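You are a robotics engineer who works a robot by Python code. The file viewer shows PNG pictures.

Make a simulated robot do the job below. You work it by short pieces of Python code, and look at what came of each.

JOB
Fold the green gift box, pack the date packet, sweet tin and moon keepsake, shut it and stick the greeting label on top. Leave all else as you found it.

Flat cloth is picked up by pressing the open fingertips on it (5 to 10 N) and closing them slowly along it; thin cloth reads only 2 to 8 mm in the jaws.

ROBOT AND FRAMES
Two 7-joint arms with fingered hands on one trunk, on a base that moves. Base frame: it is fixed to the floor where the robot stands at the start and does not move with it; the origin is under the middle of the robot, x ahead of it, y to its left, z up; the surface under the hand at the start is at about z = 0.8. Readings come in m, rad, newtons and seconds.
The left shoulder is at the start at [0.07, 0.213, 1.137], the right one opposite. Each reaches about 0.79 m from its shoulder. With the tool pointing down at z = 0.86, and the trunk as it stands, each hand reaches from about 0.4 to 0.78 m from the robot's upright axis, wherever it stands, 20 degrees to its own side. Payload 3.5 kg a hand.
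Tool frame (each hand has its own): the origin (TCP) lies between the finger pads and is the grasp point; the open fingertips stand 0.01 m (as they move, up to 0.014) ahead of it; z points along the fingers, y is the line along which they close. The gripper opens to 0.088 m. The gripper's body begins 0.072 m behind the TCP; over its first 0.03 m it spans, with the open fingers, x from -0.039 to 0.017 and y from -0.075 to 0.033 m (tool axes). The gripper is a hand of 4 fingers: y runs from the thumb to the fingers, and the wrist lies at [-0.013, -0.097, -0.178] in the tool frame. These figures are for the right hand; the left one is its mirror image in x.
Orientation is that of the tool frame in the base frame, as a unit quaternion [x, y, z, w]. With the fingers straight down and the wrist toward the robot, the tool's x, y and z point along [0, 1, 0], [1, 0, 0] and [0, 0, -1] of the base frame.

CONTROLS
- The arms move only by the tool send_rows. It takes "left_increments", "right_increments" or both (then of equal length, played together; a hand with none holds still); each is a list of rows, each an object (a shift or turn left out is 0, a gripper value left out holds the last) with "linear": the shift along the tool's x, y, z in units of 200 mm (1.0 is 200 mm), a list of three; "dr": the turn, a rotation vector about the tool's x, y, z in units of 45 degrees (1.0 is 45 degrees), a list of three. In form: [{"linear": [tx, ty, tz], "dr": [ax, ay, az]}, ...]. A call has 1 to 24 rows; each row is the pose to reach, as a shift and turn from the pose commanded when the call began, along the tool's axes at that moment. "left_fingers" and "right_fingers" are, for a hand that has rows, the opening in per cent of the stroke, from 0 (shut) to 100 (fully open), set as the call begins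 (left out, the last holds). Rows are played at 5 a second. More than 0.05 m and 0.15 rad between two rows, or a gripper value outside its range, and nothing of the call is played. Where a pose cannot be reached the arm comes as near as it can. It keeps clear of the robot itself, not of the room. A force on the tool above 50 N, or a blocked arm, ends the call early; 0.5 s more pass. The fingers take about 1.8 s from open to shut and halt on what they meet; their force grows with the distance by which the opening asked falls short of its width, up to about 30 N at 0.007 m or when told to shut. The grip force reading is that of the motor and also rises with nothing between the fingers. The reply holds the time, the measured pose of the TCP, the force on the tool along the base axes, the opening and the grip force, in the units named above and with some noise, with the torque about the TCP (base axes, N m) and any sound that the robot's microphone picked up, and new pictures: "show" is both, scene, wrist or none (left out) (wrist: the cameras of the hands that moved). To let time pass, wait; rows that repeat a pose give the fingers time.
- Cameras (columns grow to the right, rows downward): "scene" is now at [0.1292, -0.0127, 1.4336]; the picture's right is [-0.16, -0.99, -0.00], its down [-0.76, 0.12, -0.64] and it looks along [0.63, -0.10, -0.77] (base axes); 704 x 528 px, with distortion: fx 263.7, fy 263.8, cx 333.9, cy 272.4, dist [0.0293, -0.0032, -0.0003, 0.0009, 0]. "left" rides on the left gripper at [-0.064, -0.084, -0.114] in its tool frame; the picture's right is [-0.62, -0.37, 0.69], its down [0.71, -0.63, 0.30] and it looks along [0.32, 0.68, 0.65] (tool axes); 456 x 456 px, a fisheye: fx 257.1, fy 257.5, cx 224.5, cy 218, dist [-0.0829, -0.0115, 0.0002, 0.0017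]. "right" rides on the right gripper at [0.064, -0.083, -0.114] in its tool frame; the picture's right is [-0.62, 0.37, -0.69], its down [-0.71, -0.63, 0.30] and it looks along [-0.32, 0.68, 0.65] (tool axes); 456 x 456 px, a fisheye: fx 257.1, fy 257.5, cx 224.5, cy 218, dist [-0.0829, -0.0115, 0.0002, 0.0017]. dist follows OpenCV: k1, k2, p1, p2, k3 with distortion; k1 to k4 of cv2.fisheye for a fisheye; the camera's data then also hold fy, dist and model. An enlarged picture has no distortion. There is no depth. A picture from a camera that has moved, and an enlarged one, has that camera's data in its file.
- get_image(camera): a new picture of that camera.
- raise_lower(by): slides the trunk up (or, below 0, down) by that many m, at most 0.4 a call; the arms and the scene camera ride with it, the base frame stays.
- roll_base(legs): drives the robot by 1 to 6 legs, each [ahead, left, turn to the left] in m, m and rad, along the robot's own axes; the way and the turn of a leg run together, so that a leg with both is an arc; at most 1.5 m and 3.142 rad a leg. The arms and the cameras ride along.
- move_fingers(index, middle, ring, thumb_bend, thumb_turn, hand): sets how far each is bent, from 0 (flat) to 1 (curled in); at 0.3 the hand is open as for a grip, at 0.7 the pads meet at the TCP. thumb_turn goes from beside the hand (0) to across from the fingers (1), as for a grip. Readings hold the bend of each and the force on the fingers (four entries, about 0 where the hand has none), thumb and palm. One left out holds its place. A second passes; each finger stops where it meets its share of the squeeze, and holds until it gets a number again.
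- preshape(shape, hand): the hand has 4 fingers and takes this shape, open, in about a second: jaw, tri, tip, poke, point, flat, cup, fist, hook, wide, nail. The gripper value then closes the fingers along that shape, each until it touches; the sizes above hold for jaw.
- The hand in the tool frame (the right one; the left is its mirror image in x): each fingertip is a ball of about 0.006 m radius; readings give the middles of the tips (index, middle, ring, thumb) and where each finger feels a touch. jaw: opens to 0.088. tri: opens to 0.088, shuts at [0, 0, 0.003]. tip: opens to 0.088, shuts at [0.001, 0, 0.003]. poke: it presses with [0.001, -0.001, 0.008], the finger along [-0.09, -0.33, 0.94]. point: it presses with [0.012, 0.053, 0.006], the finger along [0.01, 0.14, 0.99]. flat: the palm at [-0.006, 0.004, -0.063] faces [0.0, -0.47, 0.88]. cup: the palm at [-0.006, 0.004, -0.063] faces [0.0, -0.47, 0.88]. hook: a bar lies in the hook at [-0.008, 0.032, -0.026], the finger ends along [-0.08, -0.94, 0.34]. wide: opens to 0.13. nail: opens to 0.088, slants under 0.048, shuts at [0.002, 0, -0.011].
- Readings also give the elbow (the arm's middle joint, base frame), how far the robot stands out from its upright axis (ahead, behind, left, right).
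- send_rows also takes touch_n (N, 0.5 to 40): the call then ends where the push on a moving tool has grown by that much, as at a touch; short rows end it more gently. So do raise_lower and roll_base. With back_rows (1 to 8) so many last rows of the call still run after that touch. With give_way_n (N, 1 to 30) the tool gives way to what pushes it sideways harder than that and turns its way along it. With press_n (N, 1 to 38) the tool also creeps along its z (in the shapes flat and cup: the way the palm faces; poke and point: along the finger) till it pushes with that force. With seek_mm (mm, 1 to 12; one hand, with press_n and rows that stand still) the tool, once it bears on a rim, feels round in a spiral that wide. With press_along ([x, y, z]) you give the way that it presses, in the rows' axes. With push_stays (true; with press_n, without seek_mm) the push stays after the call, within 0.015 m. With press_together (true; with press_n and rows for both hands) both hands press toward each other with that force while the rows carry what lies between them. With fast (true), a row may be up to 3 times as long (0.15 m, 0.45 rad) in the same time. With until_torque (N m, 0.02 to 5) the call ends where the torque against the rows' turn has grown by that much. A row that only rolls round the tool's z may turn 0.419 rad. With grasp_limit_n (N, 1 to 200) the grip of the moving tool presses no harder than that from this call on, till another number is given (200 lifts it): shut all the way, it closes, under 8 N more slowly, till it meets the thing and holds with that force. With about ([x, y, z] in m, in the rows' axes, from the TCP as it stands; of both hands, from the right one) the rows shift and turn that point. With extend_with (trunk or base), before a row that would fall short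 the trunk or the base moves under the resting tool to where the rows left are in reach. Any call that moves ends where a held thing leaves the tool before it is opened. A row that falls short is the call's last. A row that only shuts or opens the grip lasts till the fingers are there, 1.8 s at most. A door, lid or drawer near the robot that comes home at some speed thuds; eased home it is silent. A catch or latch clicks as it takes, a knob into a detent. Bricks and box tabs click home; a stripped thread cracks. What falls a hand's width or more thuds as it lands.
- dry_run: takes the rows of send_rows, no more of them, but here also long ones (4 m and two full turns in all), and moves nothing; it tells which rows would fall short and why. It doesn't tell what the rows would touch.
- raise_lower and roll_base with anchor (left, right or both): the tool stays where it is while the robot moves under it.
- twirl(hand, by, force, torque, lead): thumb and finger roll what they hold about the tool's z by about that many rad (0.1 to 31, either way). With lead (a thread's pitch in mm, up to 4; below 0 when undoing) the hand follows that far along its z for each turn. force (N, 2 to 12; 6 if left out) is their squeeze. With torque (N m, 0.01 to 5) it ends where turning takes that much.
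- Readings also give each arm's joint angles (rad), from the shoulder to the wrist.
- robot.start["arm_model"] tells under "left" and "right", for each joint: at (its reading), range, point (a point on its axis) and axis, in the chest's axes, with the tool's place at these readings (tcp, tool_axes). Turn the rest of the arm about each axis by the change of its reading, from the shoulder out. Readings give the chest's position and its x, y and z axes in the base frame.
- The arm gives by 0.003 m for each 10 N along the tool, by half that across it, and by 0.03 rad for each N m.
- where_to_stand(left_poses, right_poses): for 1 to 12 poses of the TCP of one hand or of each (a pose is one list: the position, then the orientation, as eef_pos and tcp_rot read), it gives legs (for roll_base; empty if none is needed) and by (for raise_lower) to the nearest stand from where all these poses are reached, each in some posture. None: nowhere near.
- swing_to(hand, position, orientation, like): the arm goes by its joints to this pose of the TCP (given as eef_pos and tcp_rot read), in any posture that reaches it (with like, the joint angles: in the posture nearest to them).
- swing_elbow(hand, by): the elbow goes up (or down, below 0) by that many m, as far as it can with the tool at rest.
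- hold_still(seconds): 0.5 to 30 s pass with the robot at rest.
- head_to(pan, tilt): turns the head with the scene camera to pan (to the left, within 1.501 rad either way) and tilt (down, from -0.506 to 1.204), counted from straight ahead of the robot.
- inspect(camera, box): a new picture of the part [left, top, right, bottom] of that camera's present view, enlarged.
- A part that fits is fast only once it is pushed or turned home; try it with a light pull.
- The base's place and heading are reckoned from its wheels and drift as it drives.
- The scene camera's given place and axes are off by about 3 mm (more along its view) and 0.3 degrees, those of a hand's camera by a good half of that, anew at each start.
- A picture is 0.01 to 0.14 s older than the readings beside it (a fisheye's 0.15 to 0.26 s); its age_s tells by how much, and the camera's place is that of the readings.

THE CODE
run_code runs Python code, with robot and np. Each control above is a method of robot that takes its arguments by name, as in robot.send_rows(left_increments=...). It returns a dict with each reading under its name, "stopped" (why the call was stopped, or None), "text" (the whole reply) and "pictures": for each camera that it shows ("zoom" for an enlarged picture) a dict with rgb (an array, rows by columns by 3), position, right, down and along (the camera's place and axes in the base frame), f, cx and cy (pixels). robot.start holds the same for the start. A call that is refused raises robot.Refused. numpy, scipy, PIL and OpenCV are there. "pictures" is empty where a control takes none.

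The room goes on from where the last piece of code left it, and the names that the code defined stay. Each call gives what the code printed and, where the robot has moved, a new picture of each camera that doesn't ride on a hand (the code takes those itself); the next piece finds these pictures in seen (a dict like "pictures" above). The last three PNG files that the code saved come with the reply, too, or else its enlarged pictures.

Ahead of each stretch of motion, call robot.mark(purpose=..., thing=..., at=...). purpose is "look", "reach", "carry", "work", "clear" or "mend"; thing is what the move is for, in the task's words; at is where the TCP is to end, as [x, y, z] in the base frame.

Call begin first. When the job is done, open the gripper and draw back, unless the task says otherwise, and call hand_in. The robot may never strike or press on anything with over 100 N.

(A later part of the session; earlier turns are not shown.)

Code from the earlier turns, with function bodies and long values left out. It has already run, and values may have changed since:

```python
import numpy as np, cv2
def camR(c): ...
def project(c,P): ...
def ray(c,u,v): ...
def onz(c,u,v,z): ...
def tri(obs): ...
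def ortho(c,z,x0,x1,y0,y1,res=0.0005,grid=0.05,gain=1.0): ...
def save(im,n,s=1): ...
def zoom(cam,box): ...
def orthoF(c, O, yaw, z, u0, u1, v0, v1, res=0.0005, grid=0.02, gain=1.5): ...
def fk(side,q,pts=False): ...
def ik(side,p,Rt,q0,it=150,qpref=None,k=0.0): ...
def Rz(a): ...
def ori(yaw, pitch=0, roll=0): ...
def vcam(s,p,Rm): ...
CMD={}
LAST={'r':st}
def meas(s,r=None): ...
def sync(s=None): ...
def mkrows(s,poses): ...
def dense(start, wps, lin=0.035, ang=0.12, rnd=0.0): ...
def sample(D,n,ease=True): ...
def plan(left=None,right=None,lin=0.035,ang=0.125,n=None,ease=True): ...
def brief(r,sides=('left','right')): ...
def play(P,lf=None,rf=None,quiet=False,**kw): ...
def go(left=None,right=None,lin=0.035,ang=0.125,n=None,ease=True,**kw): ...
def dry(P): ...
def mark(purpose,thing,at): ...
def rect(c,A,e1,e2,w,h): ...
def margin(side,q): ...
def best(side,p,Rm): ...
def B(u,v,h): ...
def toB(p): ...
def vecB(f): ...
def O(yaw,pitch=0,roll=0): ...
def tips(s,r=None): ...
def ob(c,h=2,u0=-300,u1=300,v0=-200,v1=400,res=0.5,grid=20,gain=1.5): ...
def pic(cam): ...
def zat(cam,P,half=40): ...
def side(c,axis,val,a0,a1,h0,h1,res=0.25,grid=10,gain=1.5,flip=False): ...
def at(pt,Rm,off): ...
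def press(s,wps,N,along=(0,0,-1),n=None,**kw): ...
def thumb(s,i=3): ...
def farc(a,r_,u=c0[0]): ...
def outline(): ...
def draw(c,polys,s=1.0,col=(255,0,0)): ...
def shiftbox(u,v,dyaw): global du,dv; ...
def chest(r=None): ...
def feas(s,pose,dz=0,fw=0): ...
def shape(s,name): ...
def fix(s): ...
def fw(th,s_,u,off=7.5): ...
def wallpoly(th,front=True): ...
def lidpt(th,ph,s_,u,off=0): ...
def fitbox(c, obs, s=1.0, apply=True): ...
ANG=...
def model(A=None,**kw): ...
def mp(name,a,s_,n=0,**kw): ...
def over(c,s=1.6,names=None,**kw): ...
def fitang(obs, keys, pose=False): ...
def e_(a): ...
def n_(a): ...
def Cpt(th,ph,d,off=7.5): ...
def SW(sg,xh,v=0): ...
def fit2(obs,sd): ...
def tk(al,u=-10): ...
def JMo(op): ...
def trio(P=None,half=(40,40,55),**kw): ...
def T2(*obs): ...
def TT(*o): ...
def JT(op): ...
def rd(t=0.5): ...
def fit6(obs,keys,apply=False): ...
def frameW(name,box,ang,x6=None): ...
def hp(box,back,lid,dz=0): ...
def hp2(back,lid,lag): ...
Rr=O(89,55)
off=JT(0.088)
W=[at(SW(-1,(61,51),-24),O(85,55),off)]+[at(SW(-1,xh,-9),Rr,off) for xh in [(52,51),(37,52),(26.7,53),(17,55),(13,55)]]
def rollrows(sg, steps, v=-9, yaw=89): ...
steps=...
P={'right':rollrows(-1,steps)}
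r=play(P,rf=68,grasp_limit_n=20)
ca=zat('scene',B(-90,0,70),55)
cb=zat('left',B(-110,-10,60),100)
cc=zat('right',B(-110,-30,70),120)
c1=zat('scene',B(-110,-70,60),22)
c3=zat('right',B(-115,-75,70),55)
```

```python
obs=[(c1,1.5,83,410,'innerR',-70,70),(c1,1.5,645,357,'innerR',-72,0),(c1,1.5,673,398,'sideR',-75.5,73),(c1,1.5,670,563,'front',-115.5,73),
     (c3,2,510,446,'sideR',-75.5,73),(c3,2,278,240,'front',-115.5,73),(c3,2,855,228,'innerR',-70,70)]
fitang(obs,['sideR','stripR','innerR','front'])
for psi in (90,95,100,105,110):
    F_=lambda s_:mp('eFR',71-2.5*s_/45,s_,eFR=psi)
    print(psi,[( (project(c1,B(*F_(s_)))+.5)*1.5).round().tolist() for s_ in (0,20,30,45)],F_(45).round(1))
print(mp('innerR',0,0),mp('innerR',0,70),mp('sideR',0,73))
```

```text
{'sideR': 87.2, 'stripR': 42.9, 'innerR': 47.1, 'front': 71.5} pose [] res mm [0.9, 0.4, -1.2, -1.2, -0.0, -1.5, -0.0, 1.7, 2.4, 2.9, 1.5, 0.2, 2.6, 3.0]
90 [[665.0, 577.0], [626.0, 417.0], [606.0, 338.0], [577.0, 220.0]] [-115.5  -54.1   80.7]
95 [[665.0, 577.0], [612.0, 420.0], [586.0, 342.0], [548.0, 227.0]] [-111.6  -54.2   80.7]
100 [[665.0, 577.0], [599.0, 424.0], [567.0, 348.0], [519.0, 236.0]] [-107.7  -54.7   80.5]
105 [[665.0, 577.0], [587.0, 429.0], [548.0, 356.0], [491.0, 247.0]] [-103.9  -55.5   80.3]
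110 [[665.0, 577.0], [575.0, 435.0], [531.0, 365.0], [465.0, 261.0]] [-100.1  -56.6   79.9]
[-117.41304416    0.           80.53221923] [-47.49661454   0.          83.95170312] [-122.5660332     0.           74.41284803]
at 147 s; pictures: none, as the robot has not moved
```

```python
cd=zat('scene',np.array([0.76,0.2,0.86]),40); save(cd['rgb'],'a.png',1.5)
cd2=zat('left',np.array([0.76,0.2,0.86]),60); save(cd2['rgb'],'b.png',2)
JIL=np.array([-0.0048,0.0488,0.0026])
for nm,p in [('ear start',at(B(178,120,42),O(-88,12),JIL)),('ear mid',at(B(72,33,40),O(-88,12),JIL)),('front start',at(B(171,-148,40),O(-88,12),JIL)),('front end',at(B(71,-59,40),O(-88,12),JIL)),('hold',(B(118,0,70),O(-4,0))),('hold p10',(B(118,0,70),O(-4,10)))]:
    print(nm,feas('left',p),feas('left',p,dz=0.1))
print(feas('right',(B(-20,0,12),O(50,0))),feas('right',(B(-20,0,12),O(50,0)),dz=0.1))
print(feas('right',at(SW(-1,(13,55),-10),O(89,55),JT(0.088)),dz=0.1),feas('right',at(SW(-1,(8,32),-10),O(89,0),JT(0.01)),dz=0.1))
```

```text
ear start (0.97, [1.99, 0.65, 0.17, 1.55, -0.5, -0.6, -1.61], [433.0, -41.0, 407.0]) (1.09, [1.59, 0.69, 0.46, 1.31, -0.38, -0.61, -1.79], [435.0, -34.0, 416.0])
ear mid (0.57, [2.05, 0.45, 0.19, 1.95, -0.48, -0.16, -1.6], [378.0, -29.0, 436.0]) (0.8, [1.69, 0.46, 0.31, 1.71, -0.48, -0.14, -1.72], [375.0, -10.0, 442.0])
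front start None (0.26, [1.66, 0.68, -0.13, 2.25, -0.8, 0.06, -2.35], [447.0, -39.0, 429.0])
front end (0.22, [1.6, 1.03, 1.02, 2.29, 0.31, 0.09, -1.93], [506.0, -84.0, 327.0]) (0.48, [1.68, 0.51, 0.27, 2.03, -0.5, 0.11, -1.93], [390.0, -14.0, 437.0])
hold (0.16, [2.19, -0.0, 0.81, 2.36, 1.06, 0.49, 0.76], [234.0, -53.0, 492.0]) (0.36, [1.81, -0.04, 0.71, 2.15, 1.11, 0.75, 0.72], [219.0, -16.0, 485.0])
hold p10 (0.1, [2.17, -0.26, 0.76, 2.42, 1.24, 0.62, 1.15], [165.0, -74.0, 478.0]) (0.3, [0.7, 0.66, 1.74, 2.21, 0.44, 1.62, -1.19], [428.0, -106.0, 249.0])
(0.46, [1.66, 0.67, 1.05, 2.05, 0.48, 0.28, -1.43], [-322.0, -156.0, 346.0]) (0.68, [1.44, 0.57, 0.93, 1.83, 0.22, 0.31, -1.62], [-302.0, -144.0, 386.0])
(0.65, [0.97, 0.76, 1.26, 1.08, -0.67, -1.36, -1.75], [-332.0, -219.0, 298.0]) (0.87, [1.77, 0.47, 0.37, 1.63, -0.12, -0.46, -2.01], [-289.0, -130.0, 465.0])
at 147 s; pictures: a.png, b.png
```

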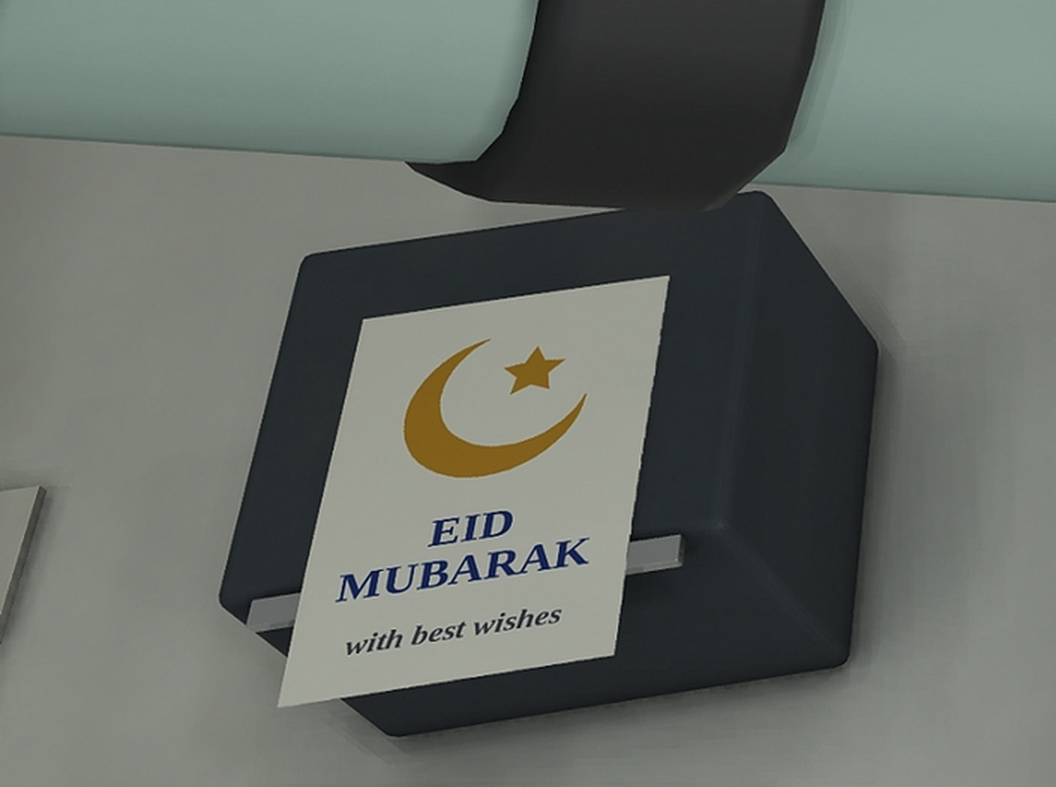

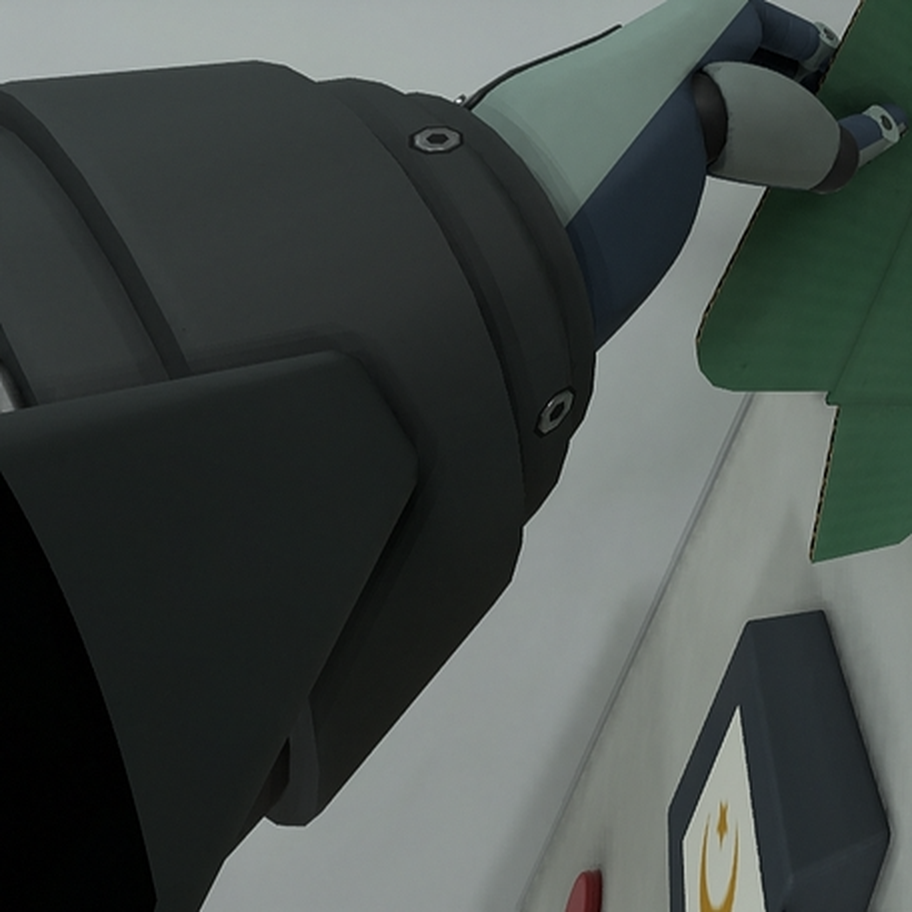

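```python
f=lambda c,s,x,y,z: onz(c,(x+.5)/s-.5,(y+.5)/s-.5,z)
for p in [(848,664),(879,345),(388,737)]: P_=f(cd,1.5,*p,0.8); print(P_.round(3),toB(P_).round())
print('label far right',T2((cd,1.5,669,276),(cd2,2,738,706)),'top back right',T2((cd,1.5,762,192),(cd2,2,750,622)),'bottom back right',T2((cd,1.5,879,345),(cd2,2,823,611)),'bottom fr',T2((cd,1.5,848,664),(cd2,2,889,836)))
def JTL(op): return np.array([0.0003,-(op/2+0.0062),0.002])
poses={'left':[at(B(178,120,42),O(-88,12),JIL),at(B(171,-148,40),O(-88,12),JIL),at(B(71,-59,40),O(-88,12),JIL),(B(118,0,70),O(-4,0)),at(SW(1,(60,50),-10),O(-89,55),JTL(0.088)),at(SW(1,(13,55),-10),O(-89,55),JTL(0.088)),at(SW(1,(8,32),-10),O(-89,0),JTL(0.01))],
 'right':[(B(-20,0,12),O(50,0)),at(SW(-1,(66,50),-10),O(89,55),JT(0.088)),at(SW(-1,(13,55),-10),O(89,55),JT(0.088)),at(SW(-1,(8,32),-10),O(89,0),JT(0.01))]}
for dz,fw in ((0.12,0),(0.06,-0.05),(0,-0.08),(0.06,-0.09)):
    print(dz,fw,{s:[(lambda b: None if b is None else b[0])(feas(s,p,dz,fw)) for p in L] for s,L in poses.items()})
```

```text
[0.694 0.148 0.8  ] [376. 110.   0.]
[0.801 0.134 0.8  ] [378. 218.   0.]
[0.71  0.266 0.8  ] [495. 109.   0.]
label far right (array([399.2, 191.1,  72.6]), [0.001, 0.001]) top back right (array([381.8, 220.9,  66.1]), [0.0017, 0.0017]) bottom back right (array([ 3.774e+02,  2.169e+02, -1.000e-01]), [0.0009, 0.0009]) bottom fr (array([3.762e+02, 1.097e+02, 2.000e-01]), [0.0005, 0.0005])
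0.12 0 {'left': [1.04, 0.33, 0.55, 0.37, 0.68, 0.71, 0.65], 'right': [0.74, 0.38, 0.59, 0.87]}
0.06 -0.05 {'left': [1.11, 0.24, 0.54, 0.43, 0.79, 0.83, 0.69], 'right': [0.78, 0.35, 0.56, 0.93]}
0 -0.08 {'left': [1.08, 0.19, 0.52, 0.45, 0.87, 0.85, 0.72], 'right': [0.79, 0.36, 0.57, 0.92]}
0.06 -0.09 {'left': [0.82, 0.36, 0.7, 0.54, 0.77, 0.81, 0.87], 'right': [0.87, None, 0.39, 0.83]}
at 147 s; pictures: none, as the robot has not moved
```

```python
fix('right'); Rr=O(89,29); off=JT(0.060)
W=[at(SW(-1,(24,72),-9),Rr,off),at(SW(-1,(46,101),-9),Rr,off)]
mark('clear','green gift box: right wall',W[-1][0])
r=go(right=W,n=4,rf=100)
fix('left'); p,Rm=CMD['left']
W=[(p+vecB(0,30,8) if 'vecB' in globals() and False else p+(B(0,30,8)-B(0,0,0)),Rm)]
mark('clear','green gift box: lid',W[-1][0])
r=go(left=W,n=3,lf=68)
print(r['left_fingertips'])
r=robot.raise_lower(by=0.12); LAST['r']=r; sync(); brief(r); print(r['chest position'],tips('left'),tips('right'))
ANG.update(sideR=48,stripR=45,innerR=35,back=72,lid=2,front=73,eFR=85)
ca=zat('scene',B(40,30,60),90); save(over(ca,1.5),'a.png',1)
```

```text
t 147.9 stopped: None
  right p [ 0.5001 -0.3396  0.9188] err mm [-1.4 -0.2 -1.5] deg 0.2 F [0.9, 0.2, 0.1] open 0.0857 ff [0.0, 0.0, 0.1, 0.1, 0.0, 0.0] q [2.05, 0.9, 0.47, 1.73, -0.26, -0.97, -1.88]
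  * left_still pressing with 4
  * left_touch [[-0.007, 0.0094, 0.0032], [0.0057, 0.0006, 0.0009], [0.0169, -0.0058, -0.0068], [-0.0024, 0.0032, -0.0004]]
  * right joints allow a turn about the tool's z of [5.76, -1.92]
t 149.0 stopped: None
  left p [ 0.6147 -0.2183  1.0594] err mm [-0.2  0.1 -1.4] deg 0.4 F [-0.2, 0.6, 0.6] open 0.022 ff [0.2, 0.0, 0.0, 0.0, 0.0, 0.0] q [2.74, -0.0, 0.67, 2.1, 0.36, 0.25, 0.02]
  * left joints allow a turn about the tool's z of [3.142, -0.698]
[[-0.0051, 0.0213, 0.0033], [0.0077, 0.0152, 0.0021], [0.0203, 0.0107, -0.0058], [-0.0021, -0.0137, 0.001]]
t 151.1 stopped: None
  left p [ 0.6145 -0.2195  1.1789] err mm [0. 0. 0.] deg 0.0 F [-0.3, 0.9, 0.2] open 0.0894 ff [0.1, 0.0, 0.0, 0.0, 0.0, 0.0] q [2.74, -0.0, 0.67, 2.1, 0.36, 0.25, 0.02]
  right p [ 0.5015 -0.3396  1.0389] err mm [0. 0. 0.] deg 0.0 F [1.0, -0.2, -0.7] open 0.0857 ff [0.0, 0.0, 0.1, 0.1, 0.0, 0.0] q [2.05, 0.89, 0.46, 1.73, -0.28, -0.97, -1.87]
[0.1503, -0.0503, 1.2581] [[-29.7 123.5 391.1]
 [-17.3 131.  389.8]
 [ -6.  138.7 394.7]
 [ 27.2  44.1 363.1]] [[ -90.9  -12.5  261. ]
 [ -89.1    1.4  260. ]
 [ -90.2   14.7  262.6]
 [-177.7   -9.7  213.7]]
at 151 s; pictures: scene, a.png
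```

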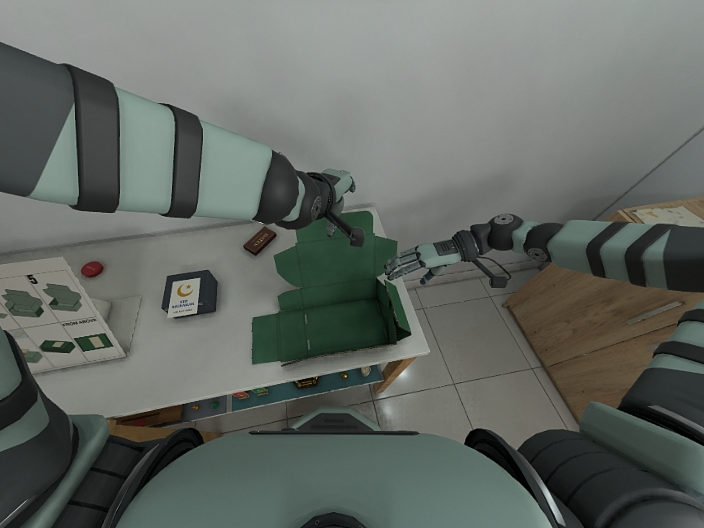

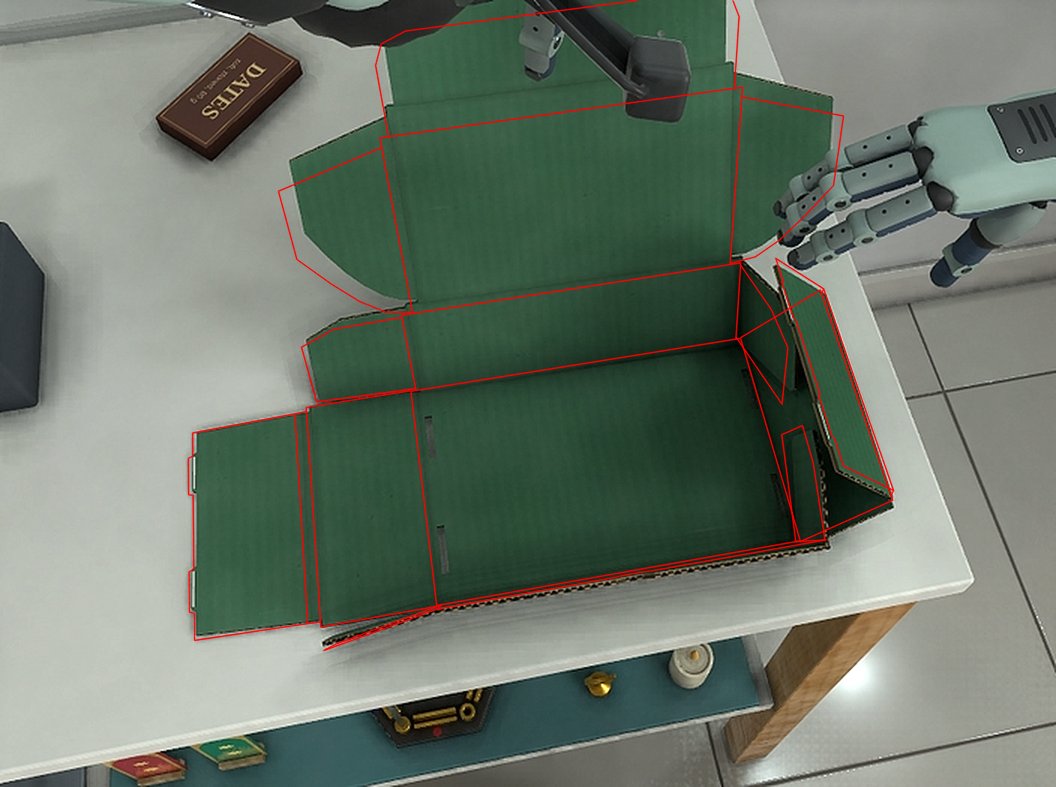

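```python
obs=[(ca,1.5,431,439,'base',112,39),(ca,1.5,442,549,'base',112,-39),(ca,1.5,780,495,'base',-112,-39),
     (ca,1.5,839,473,'innerR',-70,70),(ca,1.5,892,507,'sideR',-75.5,73),(ca,1.5,776,265,'innerR',70,70),
     (ca,1.5,828,546,'front',-115.5,73),(ca,1.5,741,257,'back',-115.5,73),(ca,1.5,405,304,'back',115.5,73),(ca,1.5,733,62,'lid',-108,145),(ca,1.5,385,105,'lid',108,145),
     (ca,1.5,196,432,'innerL',70,70),(ca,1.5,197,635,'innerL',-70,70),(ca,1.5,323,644,'eFL',56,69),(ca,1.5,307,342,'eBL',56,69)]
ANG['stripR']=45
fitang(obs,['sideR','innerR','front','back','lid','eFL','eBL'],pose=True)
Rl=O(-88,12)
WL=[(B(120,70,330),O(-60,2)),at(B(205,112,150),Rl,JIL),at(B(198,118,52),Rl,JIL),at(B(182,118,42),Rl,JIL)]
WR=[(B(-75,-4,205),O(70,14)),(B(-28,0,130),O(52,2)),(B(-20,0,16),O(50,0))]
P=plan(left=WL,right=WR,lin=0.04,ang=0.13); print(len(P['left'])); dry(P)
mark('reach','green gift box: base and left back ear',WL[-1][0])
r=play(P,rf=100); print(tips('left'),tips('right'))
ca=zat('scene',B(60,20,50),80); save(over(ca,1.5),'a.png',1)
```

```text
{'sideR': 51.1, 'innerR': 33.5, 'front': 73.4, 'back': 62.0, 'lid': 1.5, 'eFL': -7.5, 'eBL': 2.7} pose [-2.06 -2.89 -0.87] res mm [-0.3, -0.9, 0.6, 0.0, -1.2, 0.6, 0.3, 0.3, 0.7, 0.2, -0.6, -0.9, 0.3, -0.1, 0.6, -0.2, 0.5, -0.1, -0.0, -0.2, -0.1, 0.2, 0.5, -1.3, -0.9, 1.8, 0.1, -0.0, -0.3, 0.0]
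{'O': array([ 0.52667375, -0.20945149]), 'yaw': np.float64(-9.272388524069603), 'z': 0.8}
15
every row is in reach
left fingertips at the last pose, as now bent (base frame): [[0.671, -0.049, 0.844], [0.685, -0.05, 0.841], [0.699, -0.053, 0.846], [0.689, 0.049, 0.824]]
right fingertips at the last pose, as now bent (base frame): [[0.557, -0.194, 0.814], [0.567, -0.204, 0.813], [0.576, -0.215, 0.816], [0.485, -0.262, 0.815]]
t 155.2 stopped: None
  left p [6.832e-01 2.000e-04 8.356e-01] err mm [-0.1  1.8  1.2] deg 0.2 F [0.2, 0.6, -0.1] open 0.0894 ff [0.0, 0.0, 0.1, 0.0, 0.0, 0.1] q [1.56, 0.62, 0.32, 1.25, -0.57, -0.58, -1.68]
  right p [ 0.5232 -0.229   0.8154] err mm [-0.3  0.2 -0.6] deg 0.2 F [0.6, -0.4, 0.2] open 0.0857 ff [0.0, 0.0, 0.0, 0.0, 0.0, 0.0] q [1.61, 0.36, 0.52, 1.83, -0.11, 0.34, -1.43]
  * left joints allow a turn about the tool's z of [2.443, -3.665]
  * right joints allow a turn about the tool's z of [1.222, -2.269]
[[182.6 117.2  43.8]
 [183.6 131.6  42.2]
 [183.1 145.4  46.6]
 [282.3 118.7  24. ]] [[ 20.4  27.7  13.6]
 [ 12.5  39.1  11.8]
 [  4.2  49.7  14.5]
 [-58.  -32.6  14.3]]
at 155 s; pictures: scene, a.png
```

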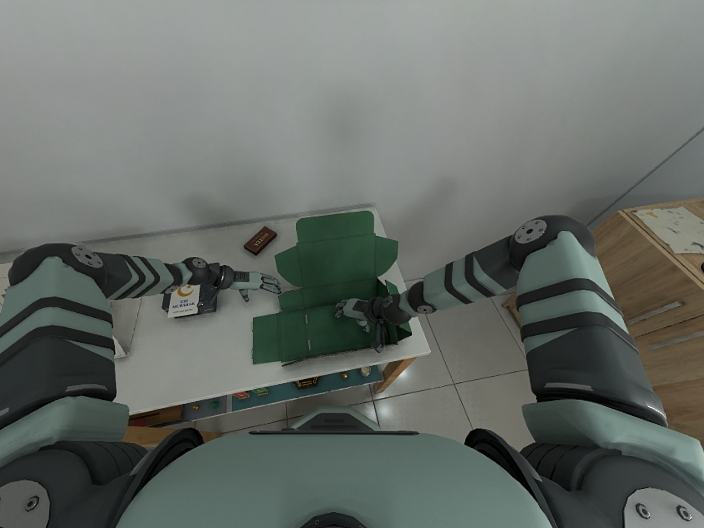

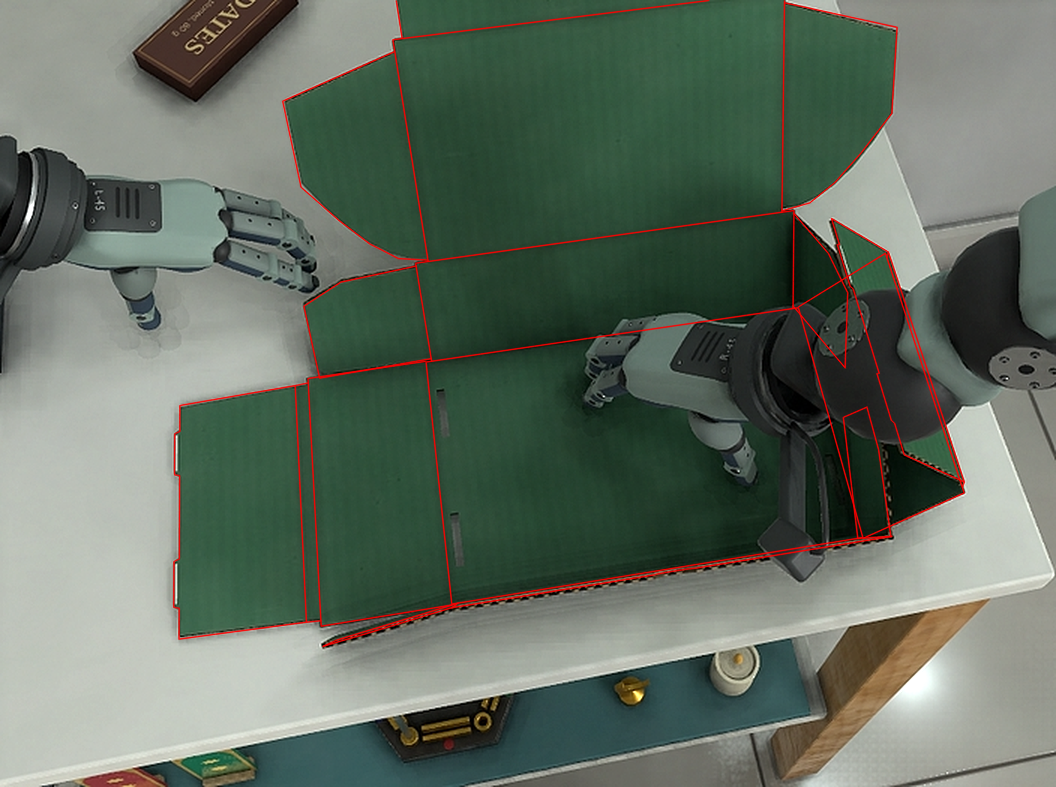

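```python
mark('work','green gift box: hold the base',B(-20,0,11))
r=press('right',[(B(-20,0,11),O(50,0))],16,n=5,push_stays=True)
pts=[(170,110,42),(168,95,42),(164.5,60,42),(150.5,35,43),(124,17,44),(96,20,43),(72,33,42)]
W=[at(B(*p),Rl,JIL) for p in pts]
P=plan(left=W,lin=0.022); print(len(P['left']))
mark('work','green gift box: left back ear',W[-1][0])
dry(P); r=play(P)
c1=zat('scene',B(100,30,50),50)
pts=[(100,20,76),(138,-15,110),(176,-125,108),(176,-147,80),(172,-147,42)]
W=[at(B(*p),Rl,JIL) for p in pts]
P=plan(left=W,lin=0.035); print(len(P['left'])); dry(P)
mark('reach','green gift box: left front ear',W[-1][0])
r=play(P); brief(r,['right'])
ANG['eBL']=80
save(over(c1,1.5,eBL=145),'b.png',1)
ca=zat('scene',B(80,0,50),70); save(over(ca,1.5),'a.png',1)
```

```text
t 156.7 stopped: None
  right p [ 0.5248 -0.228   0.8108] err mm [ 1.3  1.2 -0.2] deg 1.5 F [-4.5, -2.4, 18.4] open 0.0843 ff [0.0, 15.2, 0.0, 0.0, 2.6, 0.1] q [1.58, 0.36, 0.52, 1.8, -0.15, 0.34, -1.46]
  * right_still pressing with 16
  * right_touch [None, [-0.0086, 0.0512, 0.0092], None, [0.0003, -0.0513, 0.0061]]
  * right joints allow a turn about the tool's z of [1.222, -2.269]
10
every row is in reach
left fingertips at the last pose, as now bent (base frame): [[0.57, -0.144, 0.844], [0.584, -0.145, 0.842], [0.597, -0.148, 0.846], [0.587, -0.046, 0.824]]
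t 160.0 stopped: None
  left p [ 0.5807 -0.095   0.8354] err mm [-1.   1.4  1. ] deg 0.1 F [-0.7, 0.3, 0.8] open 0.0894 ff [0.0, 0.0, 0.7, 0.0, 0.0, 0.1] q [1.63, 0.47, 0.35, 1.66, -0.47, -0.16, -1.76]
  * left_touch [None, None, [0.0262, 0.0561, 0.0052], None]
  * right_still pressing with 16
  * right_touch [None, [-0.0082, 0.0535, 0.009], None, [0.004, -0.0525, 0.0067]]
  * left joints allow a turn about the tool's z of [2.269, -1.396]
10
every row is in reach
left fingertips at the last pose, as now bent (base frame): [[0.408, -0.015, 0.844], [0.422, -0.018, 0.843], [0.436, -0.02, 0.846], [0.425, 0.081, 0.824]]
t 163.2 stopped: None
  left p [0.42   0.0328 0.8366] err mm [-0.2  1.5  2.2] deg 0.1 F [-0.5, -0.4, -0.1] open 0.0894 ff [0.0, 0.0, 0.0, 0.0, 0.0, 0.1] q [1.6, 0.86, 0.05, 2.19, -0.58, 0.01, -2.4]
  * right_still pressing with 16
  * right_touch [None, [-0.0077, 0.0525, 0.0094], None, [0.0035, -0.0505, 0.0073]]
  * left joints allow a turn about the tool's z of [1.745, -1.222]
t 163.2 stopped: None
  right p [ 0.5245 -0.2285  0.8117] err mm [1.  0.7 6.4] deg 1.2 F [-3.2, -1.8, 16.8] open 0.0755 ff [0.1, 15.0, 0.0, 0.0, 1.6, 0.0] q [1.58, 0.35, 0.52, 1.79, -0.15, 0.33, -1.45]
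  * right_still pressing with 16
  * right_touch [None, [-0.0077, 0.0525, 0.0094], None, [0.0035, -0.0505, 0.0073]]
  * left joints allow a turn about the tool's z of [1.745, -1.222]
at 164 s; pictures: scene, b.png, a.png
```

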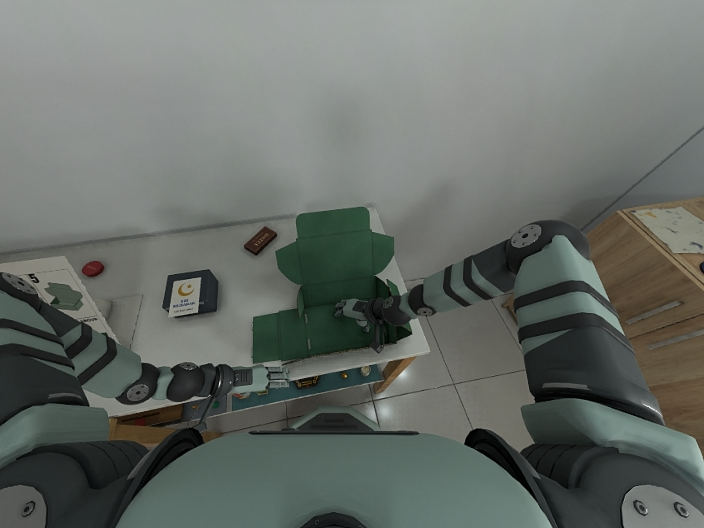

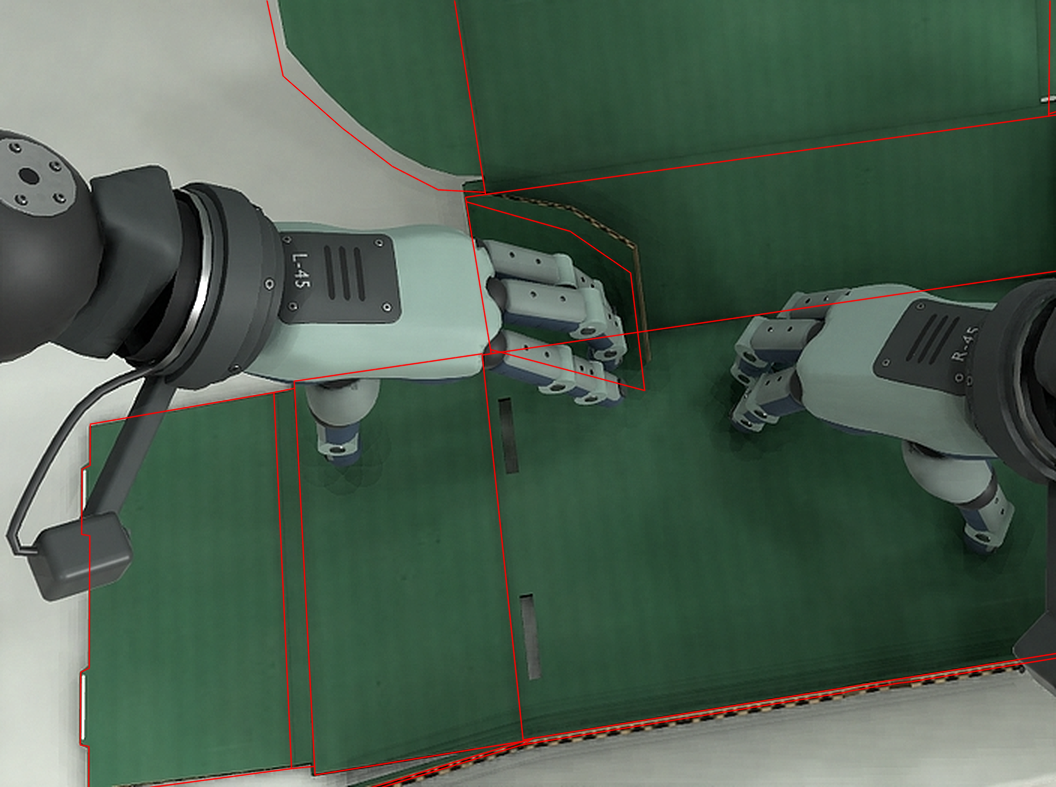

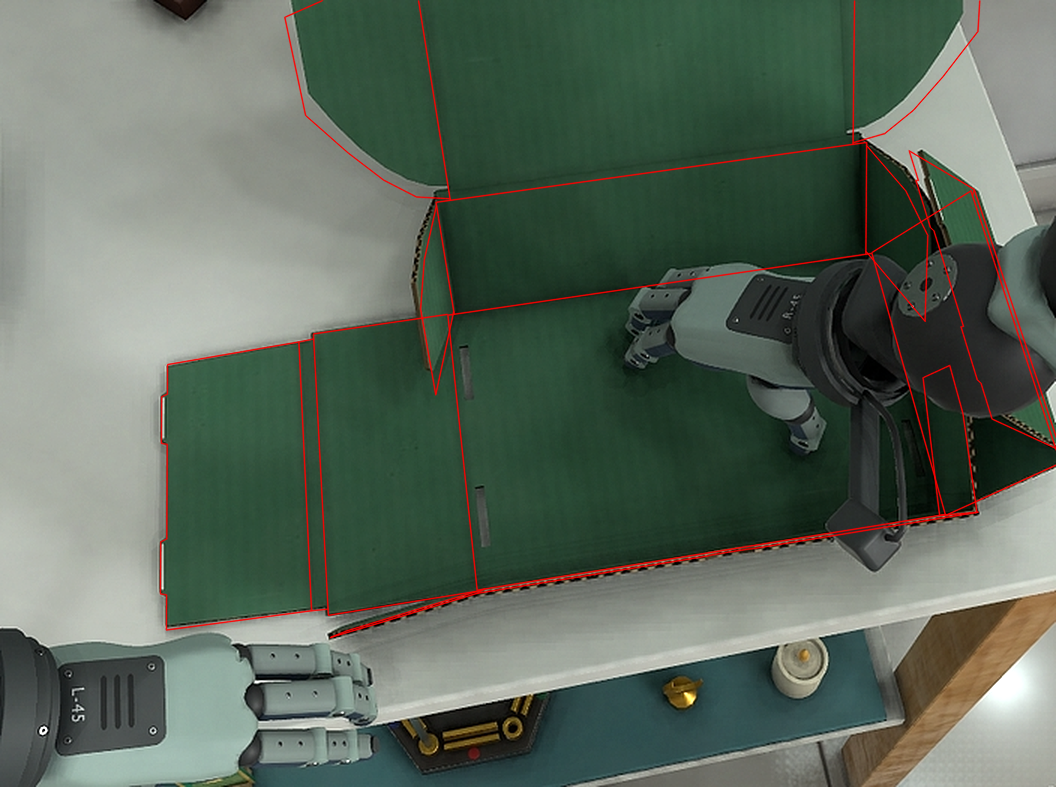

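```python
pts=[(168,-121,40),(164.5,-87,40),(150.5,-62,40),(124,-43,40),(96,-45,40),(71,-59,40)]
W=[at(B(*p),Rl,JIL) for p in pts]
P=plan(left=W,lin=0.022); print(len(P['left'])); dry(P)
mark('work','green gift box: left front ear',W[-1][0])
r=play(P)
W=[at(B(98,-42,70),Rl,JIL),at(B(122,-20,112),O(-80,9),JIL),(B(126,6,118),O(-4,0))]
P=plan(left=W,lin=0.035,ang=0.135); print(len(P['left'])); dry(P)
mark('reach','green gift box: both left ears',W[-1][0])
P1={'left':P['left'][:4]}; P2={'left':P['left'][4:]}
r=play(P,lf=100); print(tips('left'))
ANG.update(eFL=80,back=57,eBL=77)
ca=zat('scene',B(115,0,70),45); save(over(ca,1.5),'a.png',1); cb=zat('left',B(120,0,70),170); save(over(cb,2),'b.png',1); cc=zat('right',B(120,0,60),110); save(over(cc,2),'c.png',1)
```

```text
10
every row is in reach
left fingertips at the last pose, as now bent (base frame): [[0.479, -0.129, 0.842], [0.493, -0.132, 0.841], [0.506, -0.134, 0.844], [0.496, -0.033, 0.822]]
t 168.8 stopped: None
  left p [ 0.4908 -0.0837  0.8335] err mm [ 0.  -1.1  1.1] deg 0.2 F [0.8, 0.4, 0.6] open 0.0894 ff [0.6, 0.0, 0.0, 0.1, 0.0, 0.0] q [1.6, 0.55, 0.35, 1.98, -0.45, 0.09, -1.98]
  * left_touch [[-0.0087, 0.0564, 0.0052], None, None, None]
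  * right_still pressing with 16
  * right_touch [None, [-0.0081, 0.053, 0.0094], None, [0.0036, -0.051, 0.0073]]
  * left joints allow a turn about the tool's z of [2.094, -2.443]
14
every row is in reach
left fingertips at the last pose, as now bent (base frame): [[0.601, -0.102, 0.917], [0.603, -0.088, 0.916], [0.606, -0.074, 0.919], [0.503, -0.074, 0.918]]
t 172.9 stopped: None
  left p [ 0.5532 -0.0861  0.9199] err mm [ 0.3 -0.   1.9] deg 0.1 F [0.0, 0.0, 0.8] open 0.1302 ff [0.0, 0.0, 0.1, 0.0, 0.0, 0.0] q [1.93, -0.02, 0.7, 2.24, 1.05, 0.7, 0.71]
  * right_still pressing with 16
  * right_touch [None, [-0.008, 0.0535, 0.0098], None, [0.0038, -0.0507, 0.0066]]
  * left joints allow a turn about the tool's z of [0.175, -3.491]
[[114.5  76.4 132.5]
 [129.9  77.7 131.1]
 [143.3  78.8 133.9]
 [131.9 -65.1 132.3]]
at 175 s; pictures: scene, a.png, b.png, c.png
```

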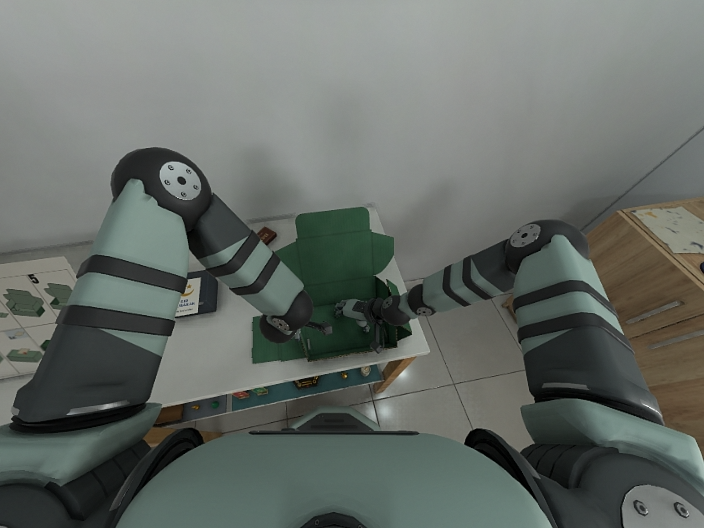

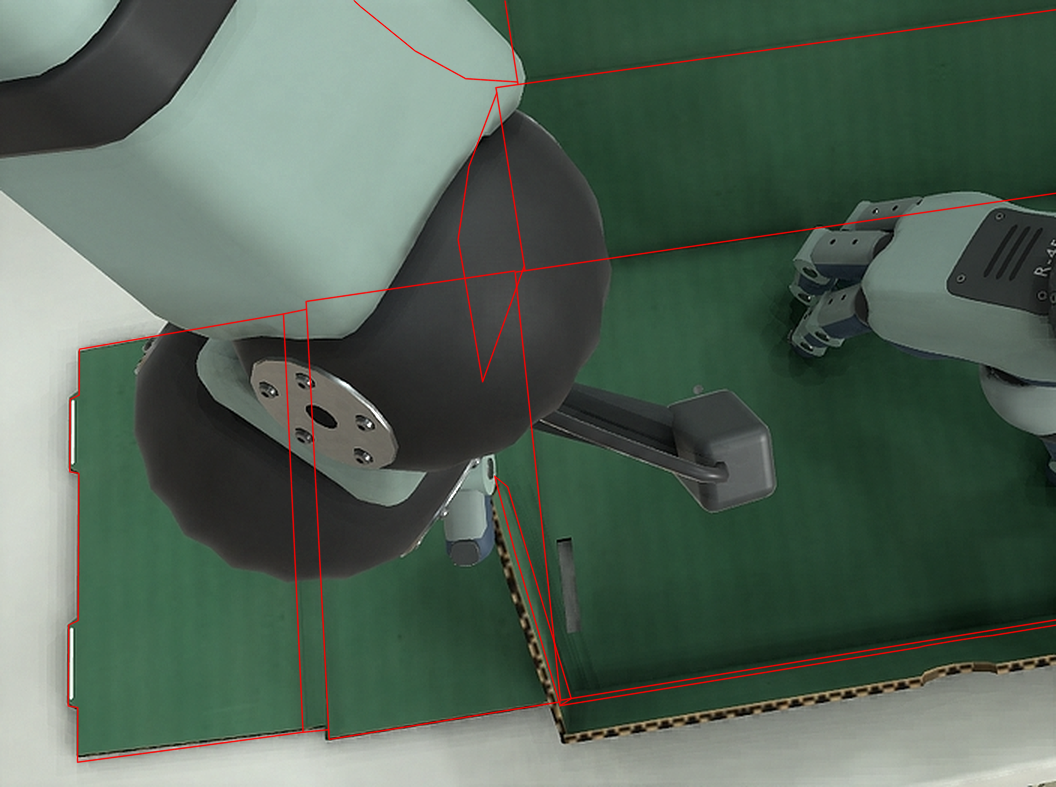

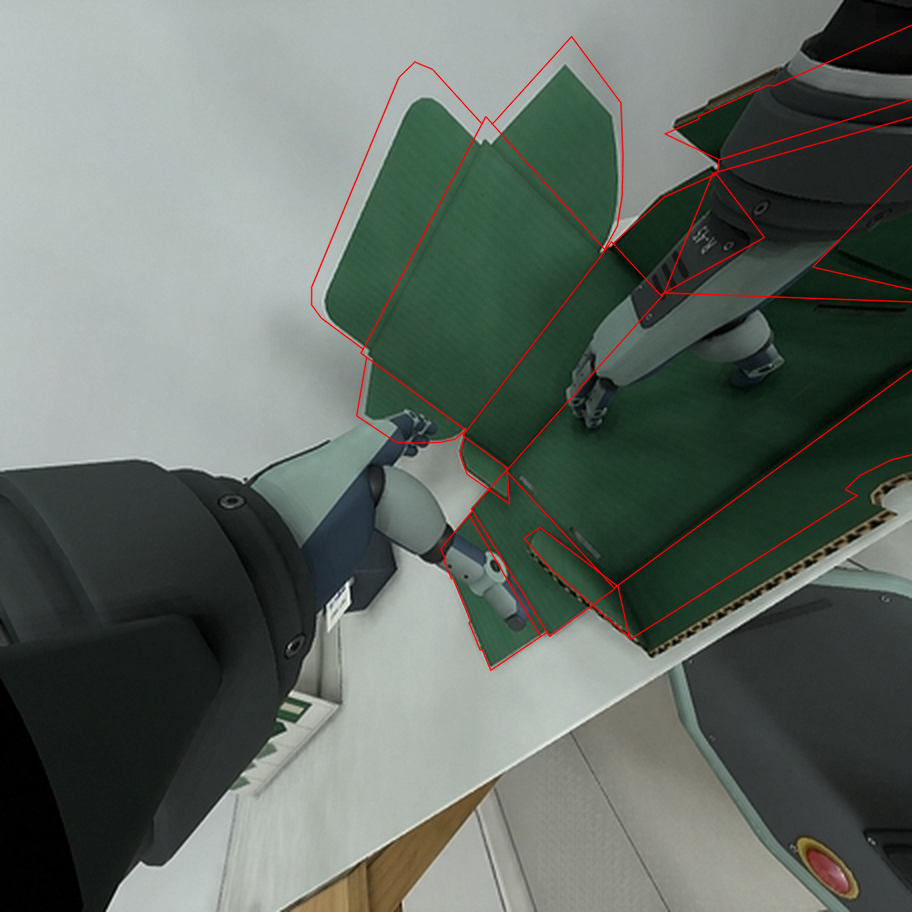

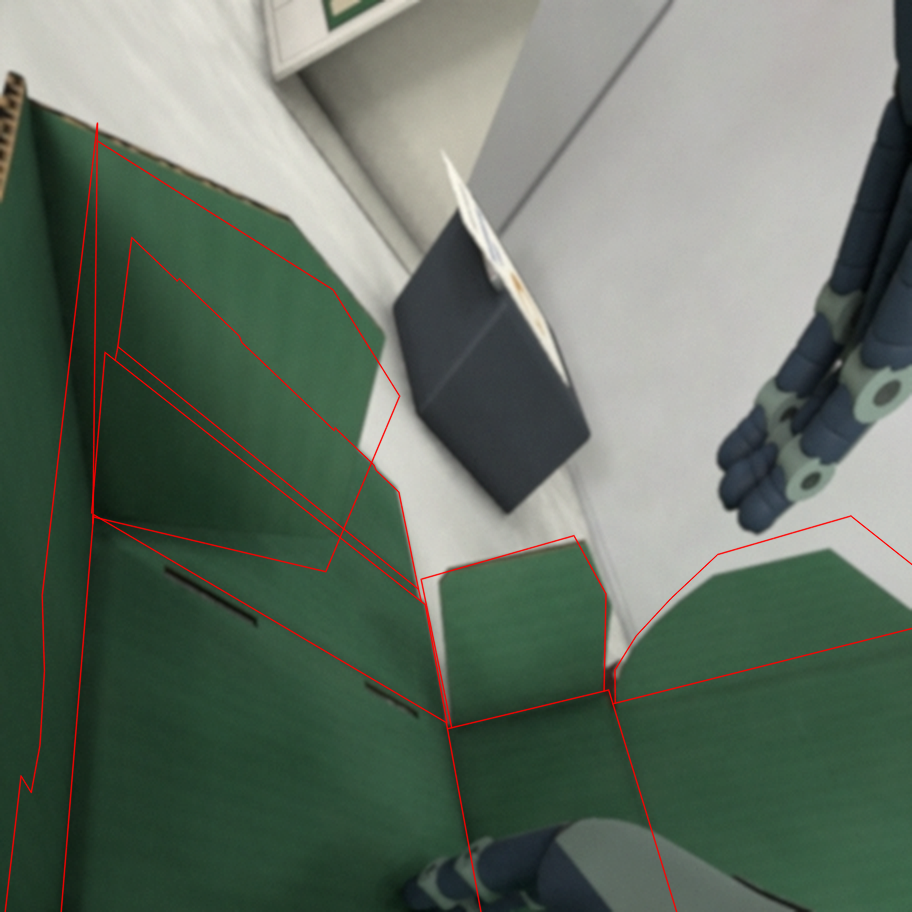

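```python
cb2=zat('left',B(122,0,80),70); save(cb2['rgb'],'b.png',2)
obs=[(ca,1.5,565,738,'front',115.5,73),(cb,2,652,654,'front',115.5,73),(cc,2,289,216,'eFL',68.5,45),(cc,2,385,338,'eFL',56,69),(cc,2,27,97,'eFL',71,0),
     (cc,2,585,541,'eBL',56,69),(cc,2,607,596,'eBL',68.5,45),(cc,2,605,670,'eBL',71,0),(cb,2,530,549,'eFL',56,69),(cb,2,464,431,'back',115.5,73),(cb,2,485,140,'lid',-108,145),(cb,2,367,352,'lid',108,145)]
fitang(obs,['front','eFL','back','eBL','lid'])
for nm in ('eFL','eBL'):
    print(nm,[mp(nm,a,s_).round(1).tolist() for a,s_ in ((71,0),(69.3,30),(68.5,45),(56,69))])
save(over(cb2,2,names=['eFL','eBL','front','back']),'a.png',1); save(over(cc,2),'c.png',1)
```

```text
{'front': 65.4, 'eFL': 79.9, 'back': 59.0, 'eBL': 83.7, 'lid': -8.2} pose [] res mm [-0.3, 1.3, -1.8, 5.2, 2.2, 2.7, 0.1, -0.7, -0.2, 1.5, -5.3, 1.7, -0.6, 0.8, -0.4, 8.5, -0.7, 1.2, -1.9, 5.7, -1.3, -0.8, 1.0, 4.4]
eFL [[115.5, -104.6, 66.1], [120.8, -77.0, 76.8], [123.4, -63.2, 82.2], [127.6, -36.5, 80.7]]
eBL [[115.5, 111.6, 62.4], [118.8, 85.1, 76.3], [120.4, 71.9, 83.3], [123.1, 45.1, 84.8]]
at 177 s; pictures: b.png, a.png, c.png
```

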